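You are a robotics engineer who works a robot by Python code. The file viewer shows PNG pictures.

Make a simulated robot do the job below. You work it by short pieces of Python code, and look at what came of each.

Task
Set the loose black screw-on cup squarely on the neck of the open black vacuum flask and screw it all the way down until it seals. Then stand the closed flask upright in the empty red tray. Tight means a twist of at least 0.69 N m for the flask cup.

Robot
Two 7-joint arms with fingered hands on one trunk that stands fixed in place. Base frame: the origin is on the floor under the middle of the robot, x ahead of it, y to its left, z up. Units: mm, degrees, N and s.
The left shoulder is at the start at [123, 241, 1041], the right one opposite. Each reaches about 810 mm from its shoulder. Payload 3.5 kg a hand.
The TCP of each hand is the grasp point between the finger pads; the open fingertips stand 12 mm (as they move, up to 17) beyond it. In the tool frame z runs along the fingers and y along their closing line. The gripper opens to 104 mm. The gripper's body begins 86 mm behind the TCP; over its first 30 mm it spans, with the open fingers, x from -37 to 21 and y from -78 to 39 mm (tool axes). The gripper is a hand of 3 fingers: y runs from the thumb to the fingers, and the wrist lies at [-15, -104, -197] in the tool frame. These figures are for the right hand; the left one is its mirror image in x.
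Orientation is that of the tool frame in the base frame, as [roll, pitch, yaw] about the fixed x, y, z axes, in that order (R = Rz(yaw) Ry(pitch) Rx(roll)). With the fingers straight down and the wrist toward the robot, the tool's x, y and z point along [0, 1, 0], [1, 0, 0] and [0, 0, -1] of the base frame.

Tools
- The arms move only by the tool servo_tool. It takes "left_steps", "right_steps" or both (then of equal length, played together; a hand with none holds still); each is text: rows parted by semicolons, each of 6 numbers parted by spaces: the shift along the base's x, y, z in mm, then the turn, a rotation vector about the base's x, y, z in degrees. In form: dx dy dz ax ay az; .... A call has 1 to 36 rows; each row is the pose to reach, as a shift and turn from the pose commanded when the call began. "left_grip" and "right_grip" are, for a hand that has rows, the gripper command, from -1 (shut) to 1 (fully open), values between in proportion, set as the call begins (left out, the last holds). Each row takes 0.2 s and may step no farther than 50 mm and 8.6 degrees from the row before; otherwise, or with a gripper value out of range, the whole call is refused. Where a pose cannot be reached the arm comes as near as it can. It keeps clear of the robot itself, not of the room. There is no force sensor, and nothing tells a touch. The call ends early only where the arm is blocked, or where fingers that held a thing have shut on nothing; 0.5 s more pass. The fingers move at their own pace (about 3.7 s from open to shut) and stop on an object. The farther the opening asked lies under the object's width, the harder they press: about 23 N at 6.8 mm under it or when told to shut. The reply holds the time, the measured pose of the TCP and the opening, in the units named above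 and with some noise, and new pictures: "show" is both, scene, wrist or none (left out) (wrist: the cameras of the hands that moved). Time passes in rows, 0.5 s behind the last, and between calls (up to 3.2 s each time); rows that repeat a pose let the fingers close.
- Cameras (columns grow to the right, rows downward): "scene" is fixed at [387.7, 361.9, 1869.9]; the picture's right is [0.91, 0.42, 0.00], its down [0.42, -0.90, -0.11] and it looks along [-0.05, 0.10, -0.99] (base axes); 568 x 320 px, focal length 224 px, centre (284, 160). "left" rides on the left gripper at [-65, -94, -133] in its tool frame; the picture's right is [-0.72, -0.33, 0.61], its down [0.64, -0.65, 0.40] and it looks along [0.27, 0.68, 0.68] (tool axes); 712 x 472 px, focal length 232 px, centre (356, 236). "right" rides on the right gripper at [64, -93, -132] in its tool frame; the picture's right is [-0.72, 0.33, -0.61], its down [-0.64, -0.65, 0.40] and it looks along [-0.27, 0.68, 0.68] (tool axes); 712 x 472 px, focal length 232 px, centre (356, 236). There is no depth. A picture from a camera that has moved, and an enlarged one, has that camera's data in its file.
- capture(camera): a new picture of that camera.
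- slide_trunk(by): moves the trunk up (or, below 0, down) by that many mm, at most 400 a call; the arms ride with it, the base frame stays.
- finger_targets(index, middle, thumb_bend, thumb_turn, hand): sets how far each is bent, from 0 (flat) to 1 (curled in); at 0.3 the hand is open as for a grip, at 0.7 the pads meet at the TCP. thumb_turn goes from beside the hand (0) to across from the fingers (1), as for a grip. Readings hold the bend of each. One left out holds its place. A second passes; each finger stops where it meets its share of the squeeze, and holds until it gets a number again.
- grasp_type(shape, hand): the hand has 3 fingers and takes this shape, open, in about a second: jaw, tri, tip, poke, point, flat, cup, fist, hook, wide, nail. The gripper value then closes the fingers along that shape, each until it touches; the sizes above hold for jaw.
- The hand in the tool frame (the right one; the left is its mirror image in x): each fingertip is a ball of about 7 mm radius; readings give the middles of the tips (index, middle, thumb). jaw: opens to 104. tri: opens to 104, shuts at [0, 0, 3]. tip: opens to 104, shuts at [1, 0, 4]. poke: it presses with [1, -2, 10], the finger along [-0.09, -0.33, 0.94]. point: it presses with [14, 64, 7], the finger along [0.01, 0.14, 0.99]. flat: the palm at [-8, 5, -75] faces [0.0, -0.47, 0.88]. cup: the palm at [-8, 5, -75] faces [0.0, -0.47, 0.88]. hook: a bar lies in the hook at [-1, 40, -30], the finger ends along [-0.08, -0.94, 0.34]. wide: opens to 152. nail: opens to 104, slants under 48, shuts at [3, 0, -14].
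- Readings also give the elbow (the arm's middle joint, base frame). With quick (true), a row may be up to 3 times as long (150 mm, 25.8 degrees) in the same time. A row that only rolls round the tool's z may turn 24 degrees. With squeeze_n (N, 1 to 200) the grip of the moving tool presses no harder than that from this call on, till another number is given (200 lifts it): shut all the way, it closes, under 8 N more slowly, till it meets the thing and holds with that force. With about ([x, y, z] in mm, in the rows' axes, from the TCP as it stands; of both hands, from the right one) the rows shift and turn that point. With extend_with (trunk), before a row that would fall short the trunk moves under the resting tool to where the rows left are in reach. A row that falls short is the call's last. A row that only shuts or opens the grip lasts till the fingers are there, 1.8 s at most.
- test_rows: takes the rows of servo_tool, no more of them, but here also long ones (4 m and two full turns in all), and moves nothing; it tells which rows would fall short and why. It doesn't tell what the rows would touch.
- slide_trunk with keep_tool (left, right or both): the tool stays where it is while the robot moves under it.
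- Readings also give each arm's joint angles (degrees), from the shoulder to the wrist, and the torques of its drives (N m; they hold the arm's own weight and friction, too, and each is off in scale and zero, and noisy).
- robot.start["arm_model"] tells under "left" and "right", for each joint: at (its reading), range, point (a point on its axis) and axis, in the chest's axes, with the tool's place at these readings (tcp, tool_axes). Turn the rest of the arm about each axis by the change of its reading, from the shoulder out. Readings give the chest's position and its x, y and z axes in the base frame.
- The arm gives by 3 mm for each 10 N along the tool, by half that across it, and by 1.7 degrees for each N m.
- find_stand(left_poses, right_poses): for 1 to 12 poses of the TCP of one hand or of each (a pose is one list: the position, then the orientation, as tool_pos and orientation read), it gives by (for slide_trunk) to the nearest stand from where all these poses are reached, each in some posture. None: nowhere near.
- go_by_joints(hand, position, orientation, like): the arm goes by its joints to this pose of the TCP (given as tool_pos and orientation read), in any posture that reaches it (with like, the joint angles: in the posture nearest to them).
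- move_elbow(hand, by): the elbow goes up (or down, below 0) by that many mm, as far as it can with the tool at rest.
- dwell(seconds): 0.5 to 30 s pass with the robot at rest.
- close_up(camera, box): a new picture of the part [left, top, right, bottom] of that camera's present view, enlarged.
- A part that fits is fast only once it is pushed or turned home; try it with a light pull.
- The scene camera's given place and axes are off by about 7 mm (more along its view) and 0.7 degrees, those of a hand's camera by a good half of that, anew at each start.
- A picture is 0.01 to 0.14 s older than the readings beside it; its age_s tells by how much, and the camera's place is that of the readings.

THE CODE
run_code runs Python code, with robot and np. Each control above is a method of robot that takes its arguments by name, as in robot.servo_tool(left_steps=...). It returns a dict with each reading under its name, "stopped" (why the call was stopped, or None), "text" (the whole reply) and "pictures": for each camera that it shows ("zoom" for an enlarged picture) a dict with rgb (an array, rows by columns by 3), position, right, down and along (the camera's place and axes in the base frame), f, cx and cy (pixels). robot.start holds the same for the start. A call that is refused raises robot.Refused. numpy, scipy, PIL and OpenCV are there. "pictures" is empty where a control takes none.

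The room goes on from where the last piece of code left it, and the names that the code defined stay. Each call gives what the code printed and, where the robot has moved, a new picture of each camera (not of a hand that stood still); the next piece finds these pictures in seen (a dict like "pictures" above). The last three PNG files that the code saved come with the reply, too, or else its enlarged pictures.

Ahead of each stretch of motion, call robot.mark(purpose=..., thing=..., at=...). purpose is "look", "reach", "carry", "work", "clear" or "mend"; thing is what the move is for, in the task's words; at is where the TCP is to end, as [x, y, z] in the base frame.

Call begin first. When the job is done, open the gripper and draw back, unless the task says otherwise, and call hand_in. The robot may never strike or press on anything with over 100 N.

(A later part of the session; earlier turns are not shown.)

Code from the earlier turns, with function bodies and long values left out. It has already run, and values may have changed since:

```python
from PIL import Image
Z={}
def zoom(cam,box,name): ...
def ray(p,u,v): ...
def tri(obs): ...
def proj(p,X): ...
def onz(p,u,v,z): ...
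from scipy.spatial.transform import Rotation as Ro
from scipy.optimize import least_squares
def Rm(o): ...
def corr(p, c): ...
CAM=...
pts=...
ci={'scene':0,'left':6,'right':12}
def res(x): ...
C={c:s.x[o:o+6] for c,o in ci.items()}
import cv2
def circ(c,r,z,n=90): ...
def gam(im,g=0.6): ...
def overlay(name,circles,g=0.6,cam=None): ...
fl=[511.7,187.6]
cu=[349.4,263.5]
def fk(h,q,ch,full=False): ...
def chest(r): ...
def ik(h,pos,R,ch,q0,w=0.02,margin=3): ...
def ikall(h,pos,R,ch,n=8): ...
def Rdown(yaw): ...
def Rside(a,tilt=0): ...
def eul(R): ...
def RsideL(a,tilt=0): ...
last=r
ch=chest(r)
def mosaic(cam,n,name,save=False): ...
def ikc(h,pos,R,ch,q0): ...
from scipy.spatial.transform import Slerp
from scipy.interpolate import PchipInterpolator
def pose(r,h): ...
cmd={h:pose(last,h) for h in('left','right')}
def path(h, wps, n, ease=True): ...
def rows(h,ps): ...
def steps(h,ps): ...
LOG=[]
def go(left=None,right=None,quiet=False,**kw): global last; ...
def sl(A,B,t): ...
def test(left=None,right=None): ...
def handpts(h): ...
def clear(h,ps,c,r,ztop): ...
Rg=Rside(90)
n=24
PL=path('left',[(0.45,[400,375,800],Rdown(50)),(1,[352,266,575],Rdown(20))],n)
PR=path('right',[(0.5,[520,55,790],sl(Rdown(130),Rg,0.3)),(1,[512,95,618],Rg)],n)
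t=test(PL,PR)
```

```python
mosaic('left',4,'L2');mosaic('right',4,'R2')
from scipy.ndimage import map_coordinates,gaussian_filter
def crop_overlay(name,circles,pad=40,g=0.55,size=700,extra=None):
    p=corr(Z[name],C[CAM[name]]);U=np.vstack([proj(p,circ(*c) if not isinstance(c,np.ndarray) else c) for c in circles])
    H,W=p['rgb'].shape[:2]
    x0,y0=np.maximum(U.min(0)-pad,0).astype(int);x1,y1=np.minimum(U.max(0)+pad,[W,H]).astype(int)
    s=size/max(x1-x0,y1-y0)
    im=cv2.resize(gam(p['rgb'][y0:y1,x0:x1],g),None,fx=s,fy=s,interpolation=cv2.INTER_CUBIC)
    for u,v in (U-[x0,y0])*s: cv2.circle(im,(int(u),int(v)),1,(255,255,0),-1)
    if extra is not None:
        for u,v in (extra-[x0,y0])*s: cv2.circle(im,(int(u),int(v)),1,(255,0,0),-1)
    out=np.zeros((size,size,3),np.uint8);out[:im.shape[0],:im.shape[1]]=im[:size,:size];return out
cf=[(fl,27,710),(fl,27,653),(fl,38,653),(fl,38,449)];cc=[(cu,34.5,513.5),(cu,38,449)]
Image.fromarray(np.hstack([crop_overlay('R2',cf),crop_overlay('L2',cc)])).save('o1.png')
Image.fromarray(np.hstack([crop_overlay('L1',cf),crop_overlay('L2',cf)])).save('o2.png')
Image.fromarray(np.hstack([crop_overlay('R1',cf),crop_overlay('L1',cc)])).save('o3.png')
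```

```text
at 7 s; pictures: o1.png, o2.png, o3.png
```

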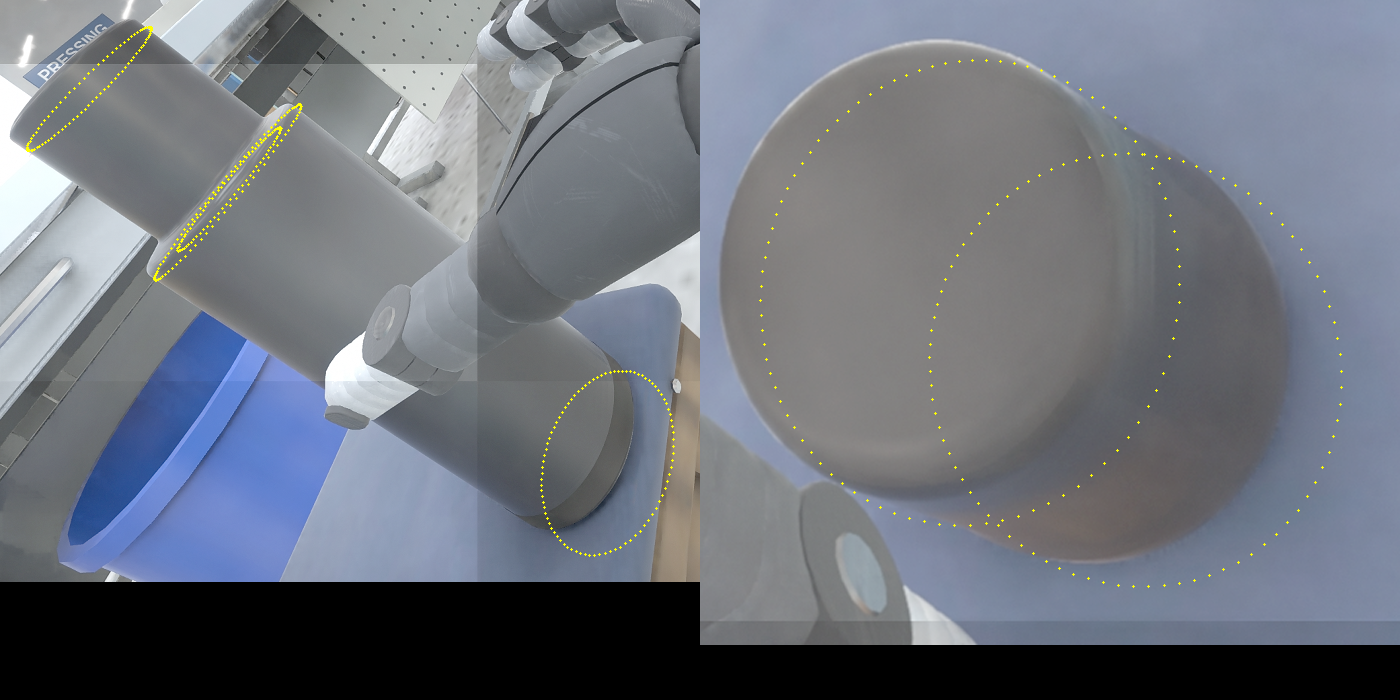

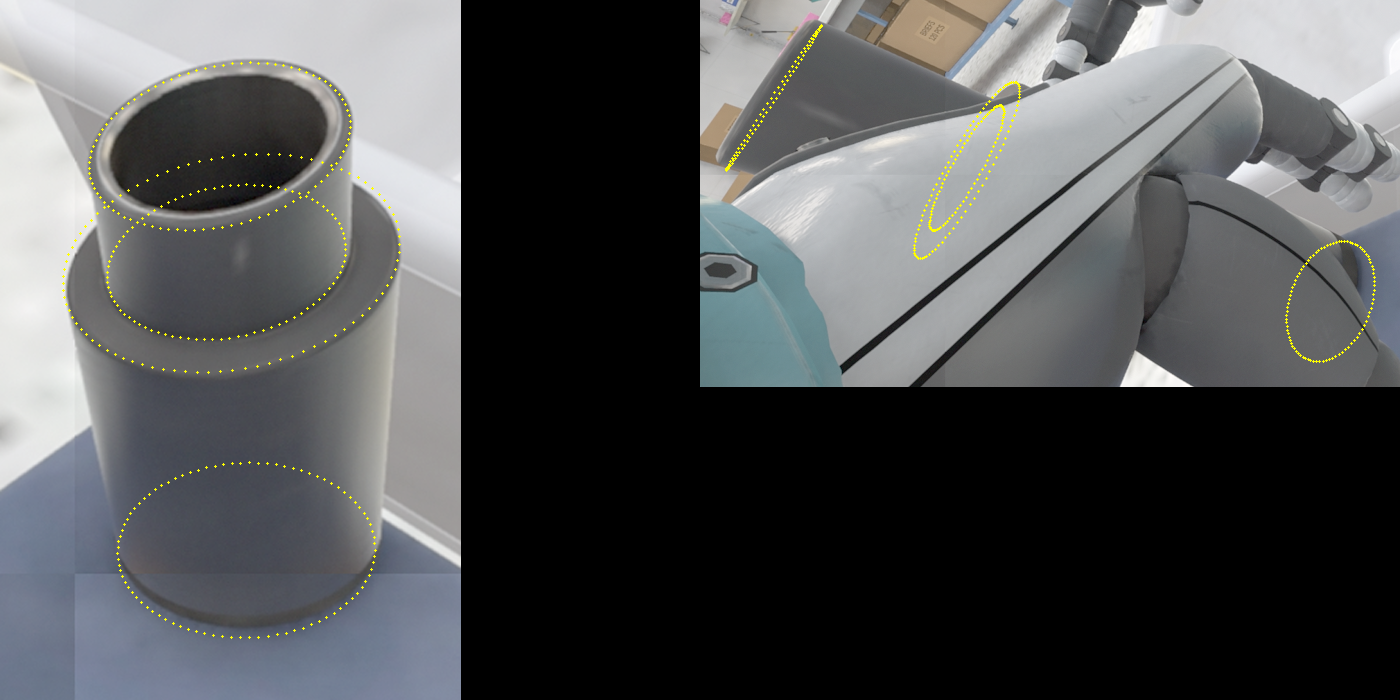

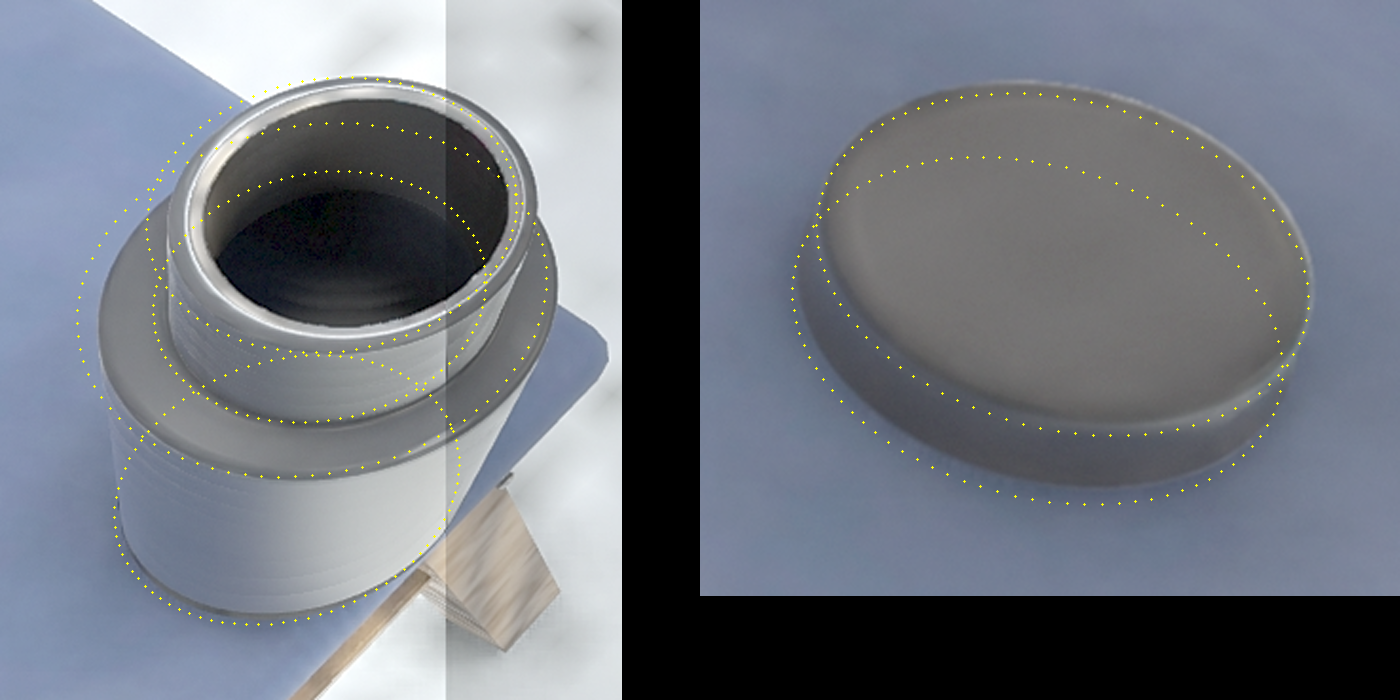

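```python
def cropT(name,circles,pad=40,size=700):
    p=corr(Z[name],C[CAM[name]]);U=np.vstack([proj(p,circ(*c) if not isinstance(c,np.ndarray) else c) for c in circles])
    H,W=p['rgb'].shape[:2]
    x0,y0=np.maximum(U.min(0)-pad,0).astype(int);x1,y1=np.minimum(U.max(0)+pad,[W,H]).astype(int)
    s=size/max(x1-x0,y1-y0)
    return lambda P,off=0:(np.array(P,float)-[off,0]+0.5)/s+[x0,y0]
SIL=[]
t=cropT('R2',cf);SIL.append(('R2','f',t([(200,68),(240,98),(60,177),(120,217),(30,98),(70,57),(100,32),(350,152),(420,210),(220,316),(290,360),(420,450),(480,490),(580,335),(633,420),(620,470),(585,515),(550,528),(147,268),(288,104)])))
t=cropT('L2',cc);SIL.append(('L2','c',t([(940,40),(1020,58),(850,60),(780,113),(735,190),(720,275),(735,360),(775,435),(1200,177),(1260,245),(1287,340),(1265,440),(1200,525),(1090,563),(1000,545)],700)))
t=cropT('L2',cf);SIL.append(('L2','f',t([(760,85),(790,42),(735,125),(880,52),(950,82)],700)))
t=cropT('L1',cf);SIL.append(('L1','f',t([(255,58),(353,122),(88,165),(150,80),(66,292),(401,245),(93,430),(391,400),(245,627),(330,606),(160,604)])))
t=cropT('R1',cf);SIL.append(('R1','f',t([(365,76),(537,195),(250,105),(480,108),(98,322),(559,285),(110,430),(500,430),(255,615),(370,586),(150,577)])))
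t=cropT('L1',cc);SIL.append(('L1','c',t([(1025,79),(1313,275),(1200,130),(870,120),(799,275),(1085,487),(900,430),(1240,445)],700)))
SIL.append(('r4','c',np.array([(355,66),(591,185),(150,130),(1,320),(230,430),(450,372),(60,408)])))
SIL.append(('l4','c',np.array([(315,563-472),(551,735-472),(139,712-472),(385,890-472)])))
SIL.append(('s2','f',np.array([(209,215),(323,218),(270,281),(258,126)])))
SIL.append(('s2','c',np.array([(108,49),(63,8),(156,2)])))
# floor matches
def floorimg(name,x0=-300,x1=2200,y0=-1300,y1=1000,res=2.):
    p=corr(Z[name],C[CAM[name]])
    xs,ys=np.meshgrid(np.arange(x0,x1,res),np.arange(y0,y1,res))
    X=np.c_[xs.ravel(),ys.ravel(),np.zeros(xs.size)]
    U=proj(p,X);U[((X-p['position'])@p['along'])<50]=-10
    U=(U-0.5).reshape(xs.shape+(2,)).astype(np.float32)
    g=cv2.cvtColor(p['rgb'],cv2.COLOR_RGB2GRAY)
    return cv2.remap(g,U[...,0],U[...,1],cv2.INTER_LINEAR),p
FI={n:floorimg(n) for n in['S0','L0','R0','L1','R1','L2','R2']}
def hp(a): a=a.astype(np.float32);return cv2.GaussianBlur(a,(0,0),2)-cv2.GaussianBlur(a,(0,0),10)
HP={n:hp(FI[n][0]) for n in FI}
FM=[]
import itertools
for a,b in itertools.combinations(FI,2):
    A,B=HP[a],HP[b];m=[]
    for y in range(70,A.shape[0]-70,50):
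        for x in range(70,A.shape[1]-70,50):
            if FI[a][0][y-40:y+40,x-40:x+40].min()<8 or FI[b][0][y-60:y+60,x-60:x+60].min()<8: continue
            if FI[a][0][y-40:y+40,x-40:x+40].mean()<150: continue
            c=cv2.matchTemplate(B[y-62:y+62,x-62:x+62],A[y-40:y+40,x-40:x+40],cv2.TM_CCOEFF_NORMED)
            _,v,_,(i,j)=cv2.minMaxLoc(c)
            if v>0.8 and 0<i<44 and 0<j<44 and (c>v-0.25).sum()<70:
                dx=i-22+0.5*(c[j,i-1]-c[j,i+1])/(c[j,i-1]-2*v+c[j,i+1]);dy=j-22+0.5*(c[j-1,i]-c[j+1,i])/(c[j-1,i]-2*v+c[j+1,i])
                m.append(np.r_[proj(FI[a][1],[-300+2*x,-1300+2*y,0])[0],proj(FI[b][1],[-300+2*(x+dx),-1300+2*(y+dy),0])[0],2*dx,2*dy])
    if m: m=np.array(m);FM.append((a,b,m));print(a,b,len(m),np.median(m[:,4:],0).round(1),m[:,4:].std(0).round(1))
def tipcrop(name,h):
    p,R=pose(last,h);X=np.array(last[h+'_fingertips'])@R.T+p
    q=corr(Z[name],C[CAM[name]]);cs=[]
    for x in X:
        d=x-q['position'];d/=np.linalg.norm(d);a=np.cross(d,[0,0,1]);a/=np.linalg.norm(a);b=np.cross(d,a);tt=np.linspace(0,6.28,30)
        cs.append(x+7*(np.outer(np.cos(tt),a)+np.outer(np.sin(tt),b)))
    return np.hstack([crop_overlay(name,cs[:2],size=500,g=1),crop_overlay(name,cs[2:],size=500,g=1)])
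Image.fromarray(np.vstack([tipcrop('L2','left'),tipcrop('R2','right')])).save('o1.png')
```

```text
S0 L0 74 [-9.1  4.1] [2.9 1.8]
S0 R0 84 [-10.9   0.9] [4.8 2.3]
S0 L1 76 [-12.2   1. ] [4.2 2. ]
S0 R1 81 [-11.1  -0.7] [4.7 2.3]
S0 L2 25 [-11.6  -1.2] [6.9 3.8]
S0 R2 11 [-10.5  14.2] [2.8 0.9]
L0 R0 101 [-2.3 -2.8] [1.8 1. ]
L0 L1 140 [-3.  -2.4] [1.2 0.6]
L0 R1 91 [-1.8 -4.5] [2. 1.]
L0 L2 20 [-1.6 -5.5] [0.6 1. ]
L0 R2 23 [3.2 8.3] [0.4 0.6]
R0 L1 103 [-1.2  0.1] [1.1 0.5]
R0 R1 115 [ 0.4 -1.6] [4.  5.7]
R0 L2 20 [ 0.5 -2.3] [0.5 0.6]
R0 R2 22 [ 8.1 10.5] [0.8 0.8]
L1 R1 92 [ 1.7 -1.8] [1.1 0.5]
L1 L2 21 [ 2.1 -2.5] [0.7 0.7]
L1 R2 23 [ 7.7 10.7] [0.5 0.7]
R1 L2 20 [ 0.2 -0.6] [0.5 0.6]
R1 R2 17 [ 8.  11.8] [0.9 1. ]
L2 R2 1 [ 5.8 14.3] [0. 0.]
at 7 s; pictures: o1.png
```

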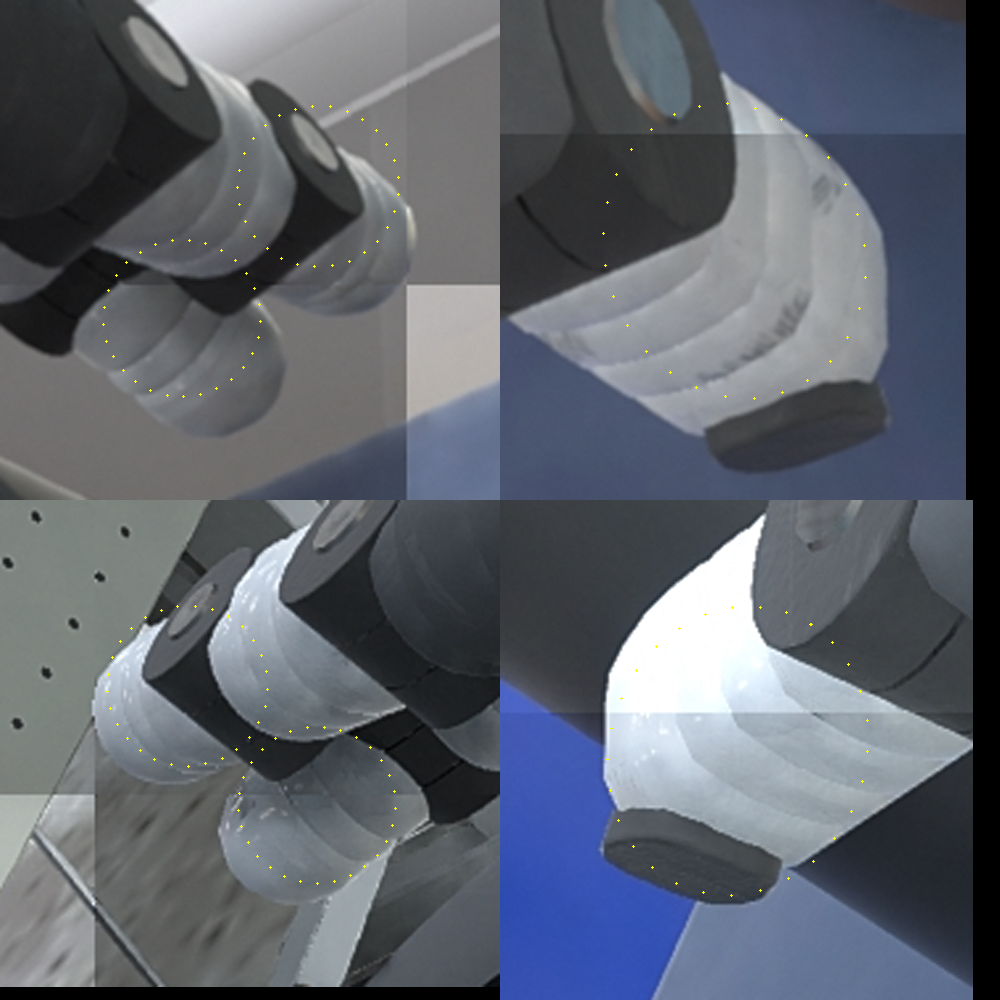

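```python
VG={'S0':'S','s1':'S','s2':'S','s3':'S','L0':'L0','l1':'L0','l2':'L0','l3':'L0','l4':'L0','R0':'R0','r1':'R0','r2':'R0','r4':'R0','L1':'L1','R1':'R1','L2':'L2','R2':'R2'}
def rays(p,U):
    U=np.atleast_2d(U);d=p['along']+np.outer((U[:,0]-p['cx'])/p['f'],p['right'])+np.outer((U[:,1]-p['cy'])/p['f'],p['down'])
    return p['position'],d/np.linalg.norm(d,axis=1)[:,None]
def sdcyl(r,z,r0,r1,z0,z1,f):
    a=r-(r0+(r1-r0)*(z-z0)/(z1-z0))+f;b=np.abs(z-(z0+z1)/2)-(z1-z0)/2+f
    return np.hypot(np.maximum(a,0),np.maximum(b,0))+np.minimum(np.maximum(a,b),0)-f
def sild(p,U,kind,G,base=None,ax=np.array([0,0,1.])):
    o,d=rays(p,U)
    if base is None: base=np.array([G['fx'],G['fy'],G['z0']]) if kind=='f' else np.array([G['cx'],G['cy'],G['z0']])
    Hh=G['fh'] if kind=='f' else G['ch']
    t0=d@(base+ax*Hh/2-o);T=t0[:,None]+np.linspace(-Hh/2-45,Hh/2+45,500)
    X=o+d[:,None]*T[...,None]-base;z=X@ax;r=np.linalg.norm(X-z[...,None]*ax,axis=2)
    if kind=='f': s=np.minimum(sdcyl(r,z,G['fr'],G['fr'],0,G['fs'],2),sdcyl(r,z,G['nr'],G['nr'],0,G['fh'],2))
    else: s=np.where(z>Hh/2,sdcyl(r,z,G['c0'],G['c1'],0,G['ch'],4),sdcyl(r,z,G['c0'],G['c1'],0,G['ch'],1))
    return s.min(1)
G=dict(fx=512,fy=187,z0=470,fr=37,fs=185,nr=26.5,fh=245,cx=350,cy=264,c0=37,c1=34,ch=58.)
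def bundle():
    global C,G,VP,PT
    vs=sorted(set(VG.values())-{'S'});gk=list(G);nv=len(vs)
    def cams(x):
        return {n:corr(Z[n],x[ci[CAM[n]]:ci[CAM[n]]+6]+(x[18+6*vs.index(VG[n]):24+6*vs.index(VG[n])] if VG[n]!='S' else 0)) for n in VG}
    nm=[n for n in pts if n[0]!='b' and n not in('cup','yl')]
    def res(x,parts=False):
        K=cams(x);g=dict(zip(gk,x[18+6*nv:]));r=[];pp={}
        for a,b,m in FM:
            o,d=rays(K[a],m[:,:2]);A=o-d*(o[2]/d[:,2:]);o2,d=rays(K[b],m[:,2:4]);B=o2-d*(o2[2]/d[:,2:])
            r.append((A-B)[:,:2].ravel()/2);pp[a+b]=np.median(np.abs(A-B)[:,:2]).round(1)
        for i,(n,k,U) in enumerate(SIL):
            e=sild(K[n],U,k,g);r.append(e/0.4);pp[n+k+str(i)]=e.round(1)
        P={}
        for n in nm:
            rs=[ray(K[a],u,v) for a,u,v in pts[n]];Ms=[np.eye(3)-np.outer(d,d) for o,d in rs]
            X=np.linalg.solve(sum(Ms),sum(M@o for M,(o,d) in zip(Ms,rs)));P[n]=X
            r+= [M@(X-o)/1.2 for M,(o,d) in zip(Ms,rs)]
        r.append(np.array([P[n][2]-g['z0'] for n in['sFL','sNL','sNR']])/12)
        r+=[x[:3]/[4,4,8],x[3:6]/0.5]
        for o in(6,12): r+=[x[o:o+3]/2.3,x[o+3:o+6]/0.25]
        r.append((x[18:18+6*nv].reshape(-1,6)/[.5,.5,.5,.08,.08,.08]).ravel())
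        if parts: return pp,P
        return np.concatenate(r)
    x0=np.r_[C['scene'],C['left'],C['right'],np.zeros(6*nv),[G[k] for k in gk]]
    s=least_squares(res,x0,loss='soft_l1',f_scale=1.5,diff_step=None,max_nfev=40)
    C={c:s.x[o:o+6] for c,o in ci.items()};G=dict(zip(gk,s.x[18+6*nv:]));VP=dict(zip(vs,s.x[18:18+6*nv].reshape(-1,6)))
    sd=np.sqrt(np.diag(np.linalg.inv(s.jac.T@s.jac)))
    print(s.x[:18+6*nv].reshape(-1,6).round(2),sd[:18].round(2));print({k:(round(float(G[k]),1),round(float(e),1)) for k,e in zip(gk,sd[18+6*nv:])})
    pp,PT=res(s.x,True);print(pp);print({k:v.round(1) for k,v in PT.items()})
bundle()
fl=[G['fx'],G['fy']];cu=[G['cx'],G['cy']];z0=G['z0']
cf=[(fl,G['nr'],z0+G['fh']),(fl,G['fr'],z0+G['fs']),(fl,G['fr'],z0)];cc=[(cu,G['c1'],z0+G['ch']),(cu,G['c0'],z0)]
Image.fromarray(np.hstack([crop_overlay('R2',cf),crop_overlay('L2',cc)])).save('o1.png')
Image.fromarray(np.vstack([tipcrop('L2','left'),tipcrop('R2','right')])).save('o2.png')
```

```text
[[ 1.220e+00  3.030e+00  2.310e+00 -4.500e-01  2.400e-01 -1.200e-01]
 [-1.460e+00 -3.320e+00 -1.510e+00 -1.000e-02 -5.700e-01 -1.400e-01]
 [ 2.830e+00  2.900e-01 -1.147e+01  1.100e-01 -3.000e-02 -9.000e-02]
 [ 3.000e-01 -4.400e-01  4.300e-01  1.000e-02  6.000e-02 -1.000e-02]
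 [-8.000e-02  6.000e-01 -2.000e-02  3.000e-02 -5.000e-02  2.000e-02]
 [-2.800e-01 -2.100e-01 -5.100e-01 -4.000e-02 -4.000e-02 -2.000e-02]
 [ 1.700e-01  2.000e-01  2.000e-02 -1.000e-02  4.000e-02  0.000e+00]
 [-2.200e-01 -1.000e-01 -2.900e-01 -1.000e-02  1.000e-02  1.000e-02]
 [ 1.600e-01 -8.000e-02  9.000e-02  3.000e-02 -6.000e-02 -2.000e-02]] [1.27 1.2  1.54 0.06 0.05 0.06 0.7  0.57 0.75 0.07 0.06 0.07 0.72 0.76
 0.72 0.05 0.07 0.06]
{'fx': (510.9, 0.8), 'fy': (186.5, 0.5), 'z0': (466.8, 0.6), 'fr': (37.6, 0.1), 'fs': (191.9, 0.8), 'nr': (27.5, 0.2), 'fh': (253.4, 0.7), 'cx': (350.7, 0.7), 'cy': (260.4, 0.6), 'c0': (37.5, 0.2), 'c1': (34.1, 0.2), 'ch': (62.2, 0.9)}
{'S0L0': np.float64(0.1), 'S0R0': np.float64(0.2), 'S0L1': np.float64(0.2), 'S0R1': np.float64(0.2), 'S0L2': np.float64(0.2), 'S0R2': np.float64(0.2), 'L0R0': np.float64(0.1), 'L0L1': np.float64(0.1), 'L0R1': np.float64(0.1), 'L0L2': np.float64(0.2), 'L0R2': np.float64(0.1), 'R0L1': np.float64(0.1), 'R0R1': np.float64(0.1), 'R0L2': np.float64(0.1), 'R0R2': np.float64(0.1), 'L1R1': np.float64(0.1), 'L1L2': np.float64(0.1), 'L1R2': np.float64(0.1), 'R1L2': np.float64(0.1), 'R1R2': np.float64(0.1), 'L2R2': np.float64(0.3), 'R2f0': array([ 0.3,  0.5,  0.8,  0.7,  0.1,  0.1,  0.1, -0.1, -0.9, -1. , -1.5,
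       -0.1,  0.2, -0.5,  0.1,  0. , -0. ,  0. , -0.1, -0. ]), 'L2c1': array([ 0.2,  0.4,  0.3,  0.5,  0.2, -0.3, -0.9, -0.5, -0.8, -0.1,  0.3,
       -0.2,  0.1,  0.2,  0.2]), 'L2f2': array([-0. , -0.1, -0.2, -0.9, -0.5]), 'L1f3': array([-0. , -0.1, -0.2,  1.1,  0.1,  0.5,  0.3,  0.7,  0. ,  0.2, -0.4]), 'R1f4': array([-0.2,  0.1, -0.2, -0.3,  0.1,  0.7,  0.2,  0.6, -0.4, -1.1,  0.4]), 'L1c5': array([ 0.1, -0.1, -0.3,  0.3, -0.1,  0.1,  0.4, -0.2]), 'r4c6': array([ 0.5, -0.3, -0.1, -0.2, -0. ,  1. ,  0.2]), 'l4c7': array([ 0. , -0.1,  0.3, -0. ]), 's2f8': array([ 0.2,  0. , -0.3,  0.1]), 's2c9': array([ 0. , -1.3, -2.8])}
{'neck': array([509.9, 186.8, 721.7]), 'sFL': array([584.8, 410.5, 457.2]), 'sNL': array([255.6, 410.6, 451.5]), 'sNR': array([256.7, 153.7, 465.1]), 'sFR': array([584.8, 153.9, 462.5]), 'p1': array([752.2, 628.5, 763.5]), 'p2': array([763. , 599.8, 758.3]), 'p3': array([593.8, 603.5, 759.4]), 'p4': array([600.5, 570. , 764.5]), 't1': array([521.9, 973. , 804.7]), 't2': array([396.4, 740.3, 814.6]), 't2b': array([398.3, 748.1, 761.2]), 'pole': array([ 561.1, 1110.7,  759.4])}
at 7 s; pictures: o1.png, o2.png
```

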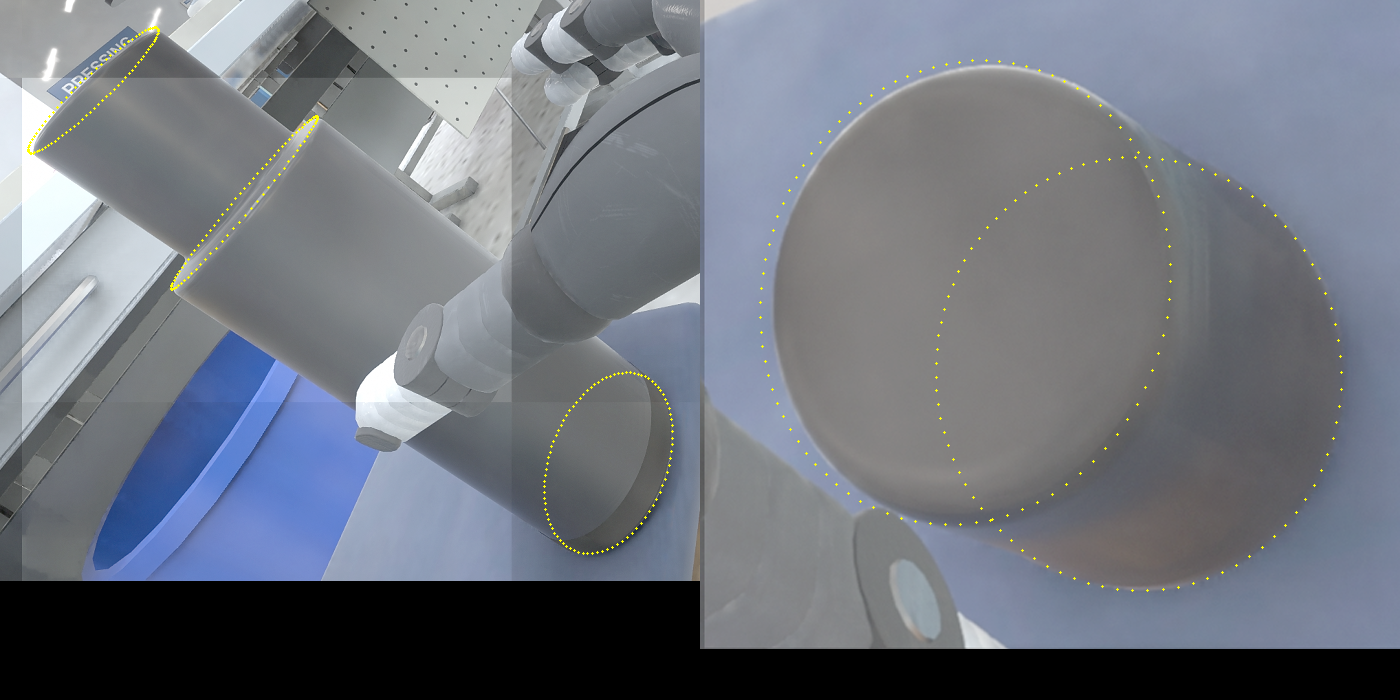

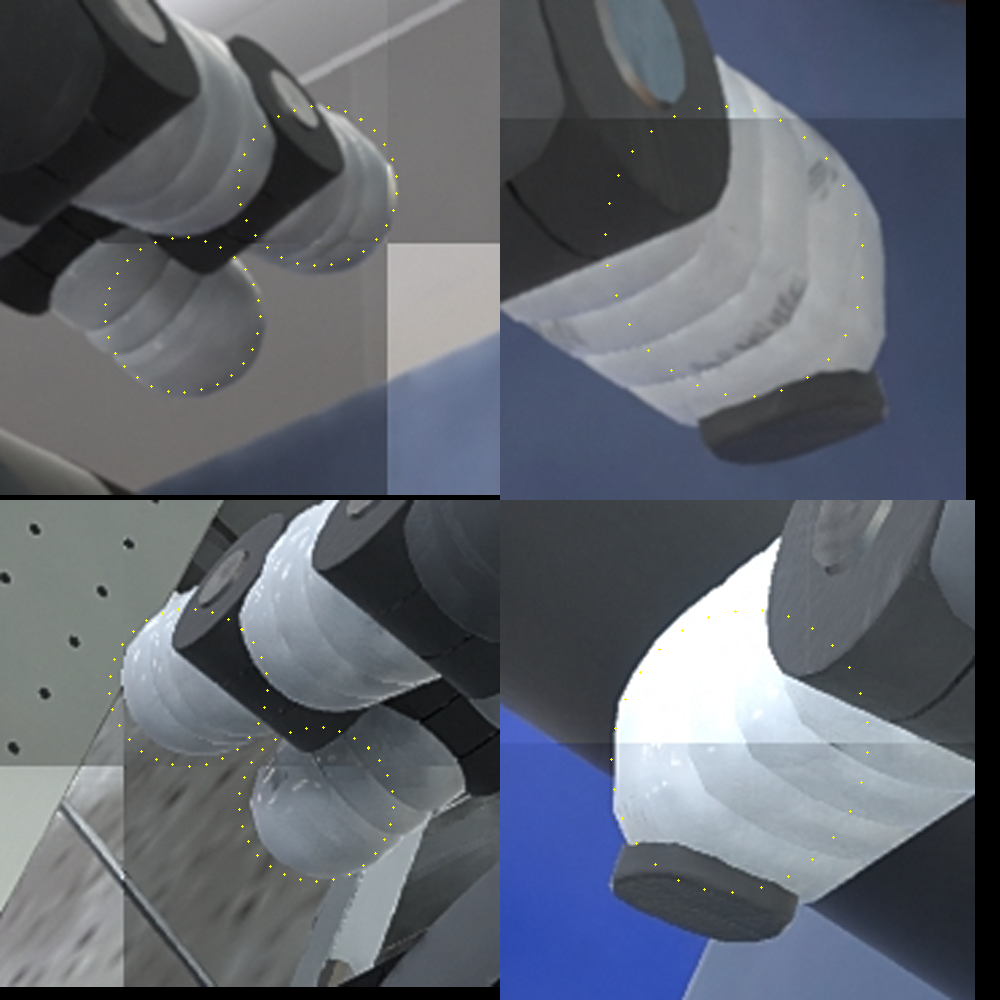

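```python
np.set_printoptions(suppress=True,linewidth=160)
def sync(*hs):
    for h in hs: cmd[h]=pose(last,h)
sync('left','right')
RL=Rdown(20);gL=np.array([cu[0],cu[1],507])-RL@np.array([1.7,-0.2,0])
gR=np.array([fl[0],fl[1]-1.5,630])
PL=path('left',[(1,gL,RL)],6);PR=path('right',[(1,gR,Rg)],6)
t=test(PL,PR);print(t)
if t.startswith('every'):
    robot.mark(purpose='reach',thing='black screw-on cup (left hand) and vacuum flask (right hand)',at=[float(v) for v in gL])
    r=go(PL,PR)
```

```text
every row is in reach
t: 9.0
left_tool_pos: [349.3, 261.2, 506.7]
left_orientation: [-179.8, 0.0, 20.1]
left_gripper_width: 103.6
left_shape: jaw
left_bend: [0.3, 0.3, 0.3, 0.97]
left_fingertips: [[-6.3, 58.4, 3.0], [11.6, 58.9, 4.0], [0.7, -59.0, 2.3]]
left_joint angles: [-66.9, 102.1, 30.5, 127.7, 40.8, -9.7, 1.2]
left_joint torques: [4.68, 0.3, 3.57, 3.45, 0.08, 0.63, -0.14]
left_elbow: [245.5, 532.0, 910.0]
right_tool_pos: [511.4, 186.4, 630.3]
right_orientation: [-59.4, -89.5, -30.3]
right_gripper_width: 103.7
right_shape: jaw
right_bend: [0.3, 0.3, 0.3, 0.97]
right_fingertips: [[5.8, 58.3, 3.3], [-10.8, 59.0, 4.0], [0.0, -58.7, 2.8]]
right_joint angles: [34.6, 2.6, -53.8, 86.1, -158.5, 0.0, -101.5]
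right_joint torques: [6.42, -4.82, 0.41, 7.28, -0.12, -1.26, 0.05]
right_elbow: [237.5, -230.5, 642.9]
left joints allow a turn about the tool's z of: [40.0, 0.0]
right joints allow a turn about the tool's z of: [20.0, -80.0]
trunk travel left (down, up): [-41.0, 713.0]
chest position: [149.6, -0.2, 947.1]
chest axes: [[0.9087, 0.0, -0.4174], [0.0, 1.0, 0.0001], [0.4174, -0.0001, 0.9087]]
left err [ 0.1  1.6 -0.3] [0.19 0.07 0.1 ] w 103.6
right err [0.5 1.4 0.3] [0.25 0.43 0.3 ] w 103.7
at 9 s; pictures: scene, right, left
```

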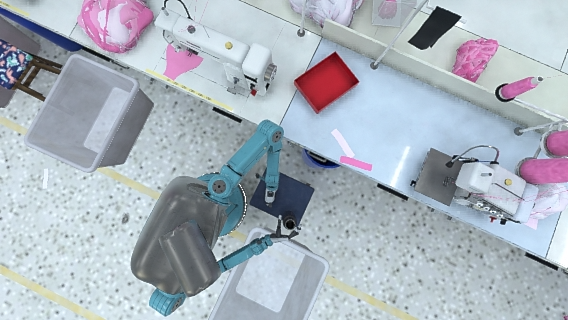

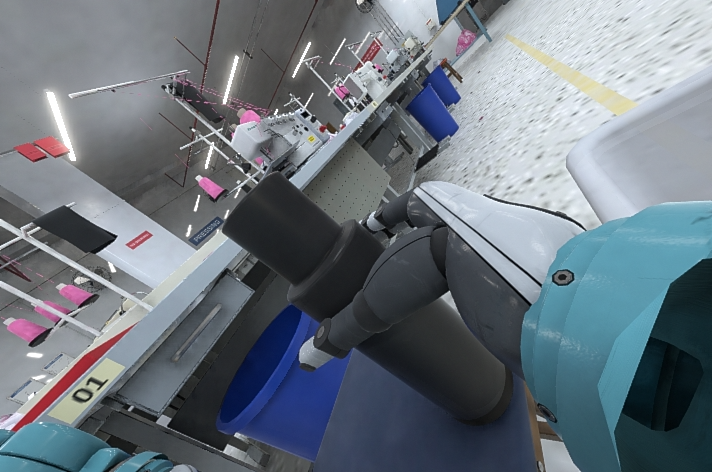

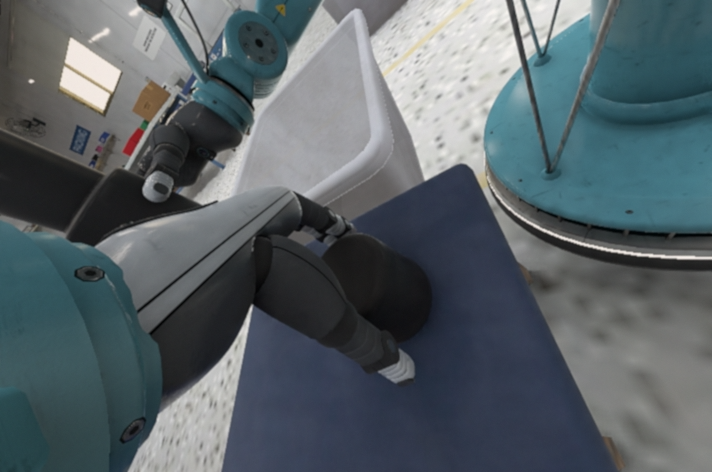

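```python
mosaic('left',4,'L3');mosaic('right',4,'R3')
Image.fromarray(np.hstack([crop_overlay('R3',cf),crop_overlay('L3',cc)])).save('o1.png')
zoom('scene',[255,195,325,245],'s5');CAM['s5']='scene'
```

```text
s5 (320, 568, 3) {'position': array([ 387.7,  361.9, 1869.9]), 'right': array([0.9059, 0.4234, 0.    ]), 'down': array([ 0.4209, -0.9005, -0.1093]), 'along': array([-0.0463,  0.099 , -0.994 ]), 'f': 1431.7, 'cx': 245.6, 'cy': -224.0, 'age_s': 0.032}
at 9 s; pictures: o1.png, s5.png
```

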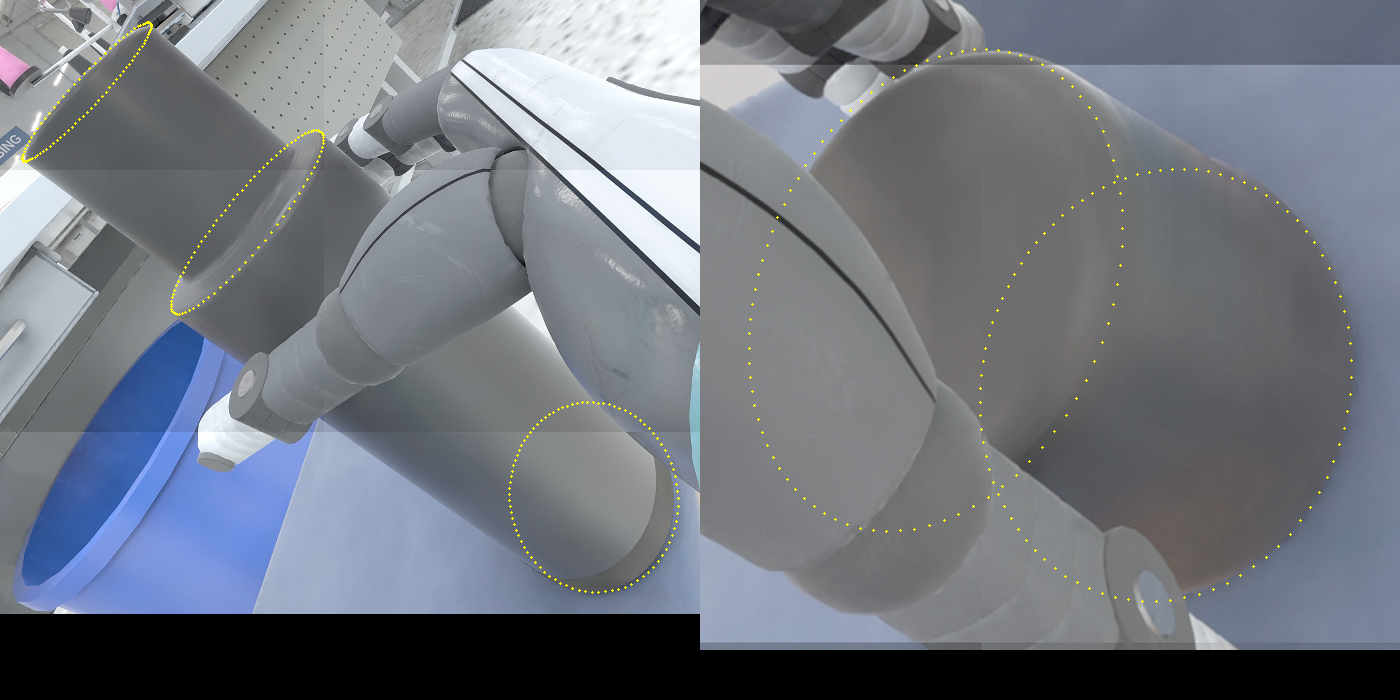

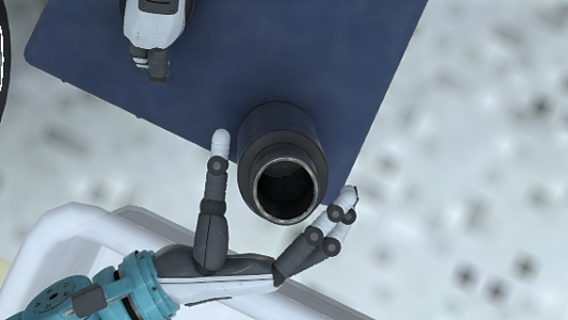

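```python
tq0={h:np.array(last[h+'_joint torques']) for h in cmd}
r=go([cmd['left']],[cmd['right']],left_grip=-1,right_grip=-1)
mosaic('left',4,'L4');mosaic('right',4,'R4')
Image.fromarray(np.hstack([crop_overlay('R4',cf),crop_overlay('L4',cc)])).save('o1.png')
zoom('scene',[255,195,325,245],'s5')
```

```text
t: 11.2
left_tool_pos: [349.4, 261.5, 506.6]
left_orientation: [-179.7, 0.0, 20.1]
left_gripper_width: 64.2
left_shape: jaw
left_bend: [0.44, 0.44, 0.47, 0.99]
left_fingertips: [[-5.3, 41.3, 3.8], [10.0, 40.4, 4.4], [0.0, -40.0, 2.8]]
left_joint angles: [-66.9, 102.1, 30.6, 127.7, 40.9, -9.8, 1.1]
left_joint torques: [5.61, 0.66, 3.37, 3.91, 0.08, 0.59, -0.09]
left_elbow: [245.5, 532.0, 910.0]
right_tool_pos: [511.4, 186.5, 630.0]
right_orientation: [-59.4, -89.5, -30.3]
right_gripper_width: 63.0
right_shape: jaw
right_bend: [0.46, 0.45, 0.47, 0.99]
right_fingertips: [[5.4, 37.5, 4.3], [-10.8, 38.5, 3.7], [0.0, -41.5, 3.4]]
right_joint angles: [34.6, 2.6, -53.8, 86.1, -158.5, 0.0, -101.5]
right_joint torques: [6.24, -4.86, 0.4, 6.89, -0.05, -1.29, -0.08]
right_elbow: [238.2, -230.0, 643.2]
left joints allow a turn about the tool's z of: [40.0, 0.0]
right joints allow a turn about the tool's z of: [60.0, -80.0]
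trunk travel left (down, up): [-41.0, 713.0]
chest position: [149.7, -0.2, 947.0]
chest axes: [[0.9086, 0.0, -0.4176], [0.0, 1.0, 0.0], [0.4176, 0.0, 0.9086]]
left err [ 0.2  1.9 -0.4] [0.28 0.1  0.1 ] w 64.2
right err [0.5 1.5 0. ] [0.25 0.43 0.3 ] w 63.0
s5 (320, 568, 3) {'position': array([ 387.7,  361.9, 1869.9]), 'right': array([0.9059, 0.4234, 0.    ]), 'down': array([ 0.4209, -0.9005, -0.1093]), 'along': array([-0.0463,  0.099 , -0.994 ]), 'f': 1431.7, 'cx': 245.6, 'cy': -224.0, 'age_s': 0.036}
at 11 s; pictures: scene, right, left, o1.png, s5.png
```

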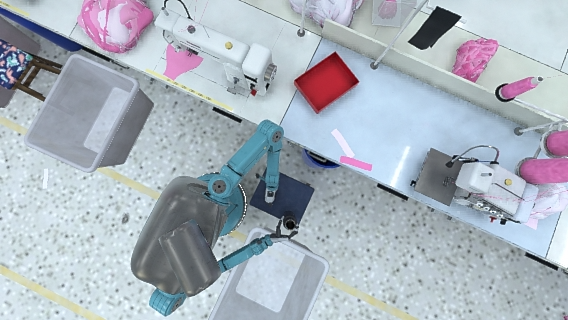

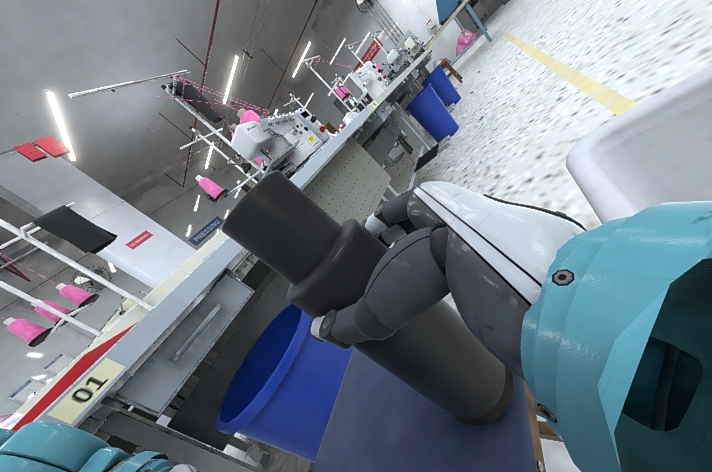

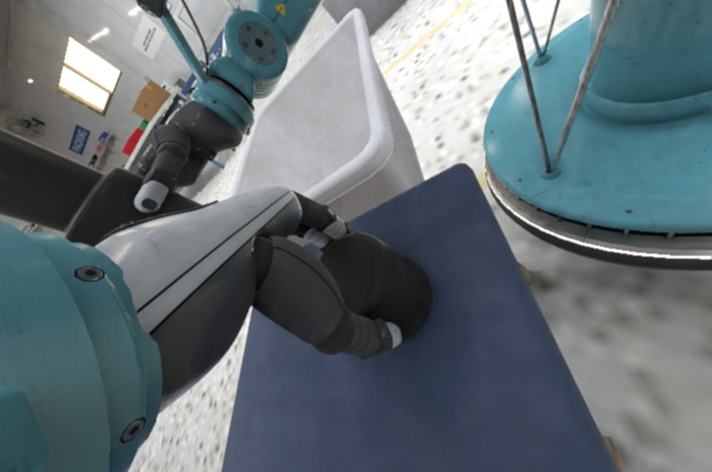

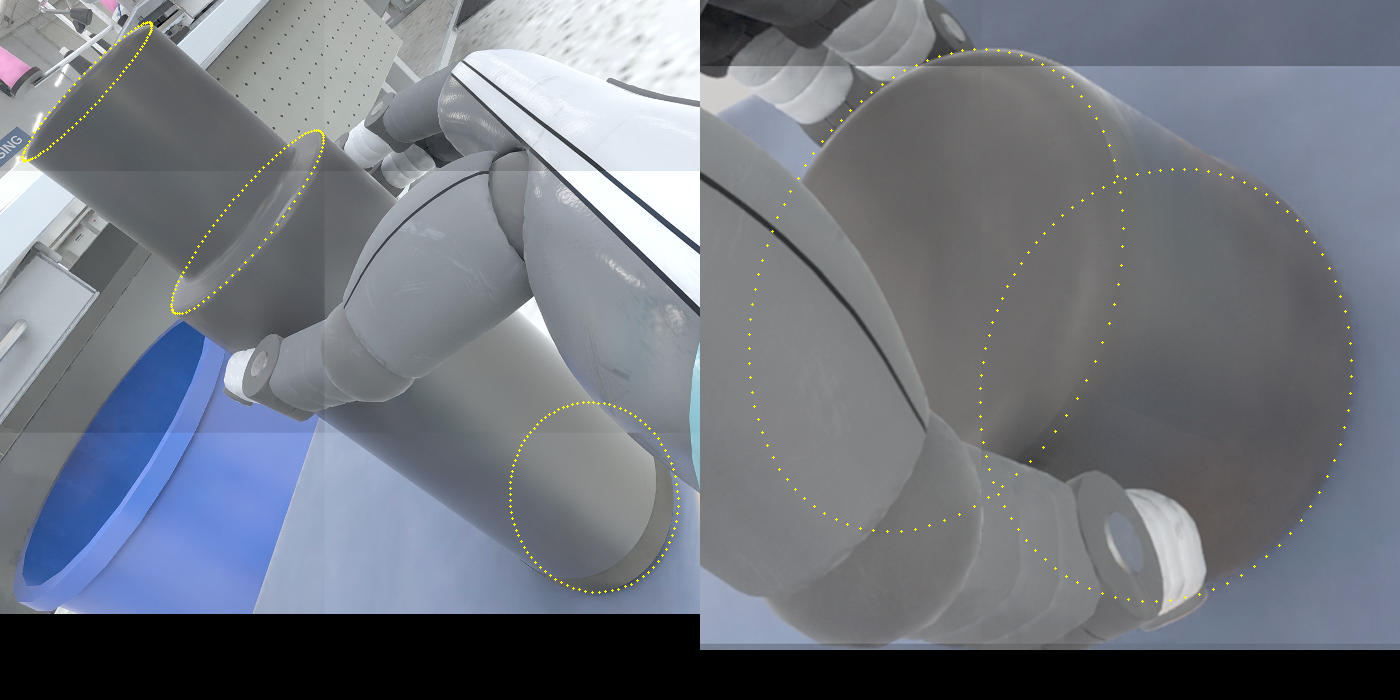

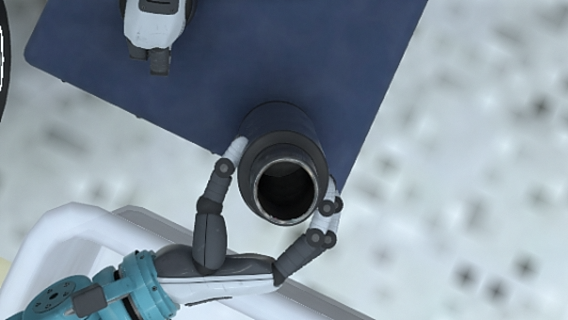

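```python
def balls(name,h,rad=7):
    p,R=pose(last,h);X=np.array(last[h+'_fingertips'])@R.T+p
    q=corr(Z[name],C[CAM[name]]);cs=[]
    for x in X:
        d=x-q['position'];d/=np.linalg.norm(d);a=np.cross(d,[0,1,0.1]);a/=np.linalg.norm(a);b=np.cross(d,a);tt=np.linspace(0,6.28,24)
        cs.append(x+rad*(np.outer(np.cos(tt),a)+np.outer(np.sin(tt),b)))
    return cs
zoom('scene',[270,208,310,238],'s6');CAM['s6']='scene'
Image.fromarray(np.vstack([tipcrop('L4','left'),tipcrop('R4','right')])).save('o2.png')
Image.fromarray(np.hstack([crop_overlay('s6',balls('s6','right')+[(fl,37.5,632)],pad=60,g=0.7),crop_overlay('L4',balls('L4','right')+[(fl,37.5,632)],pad=60,g=0.7)])).save('o1.png')
```

```text
s6 (320, 568, 3) {'position': array([ 387.7,  361.9, 1869.9]), 'right': array([0.9059, 0.4234, 0.    ]), 'down': array([ 0.4209, -0.9005, -0.1093]), 'along': array([-0.0463,  0.099 , -0.994 ]), 'f': 2386.2, 'cx': 220.0, 'cy': -512.0, 'age_s': 0.036}
at 11 s; pictures: s6.png, o2.png, o1.png
```

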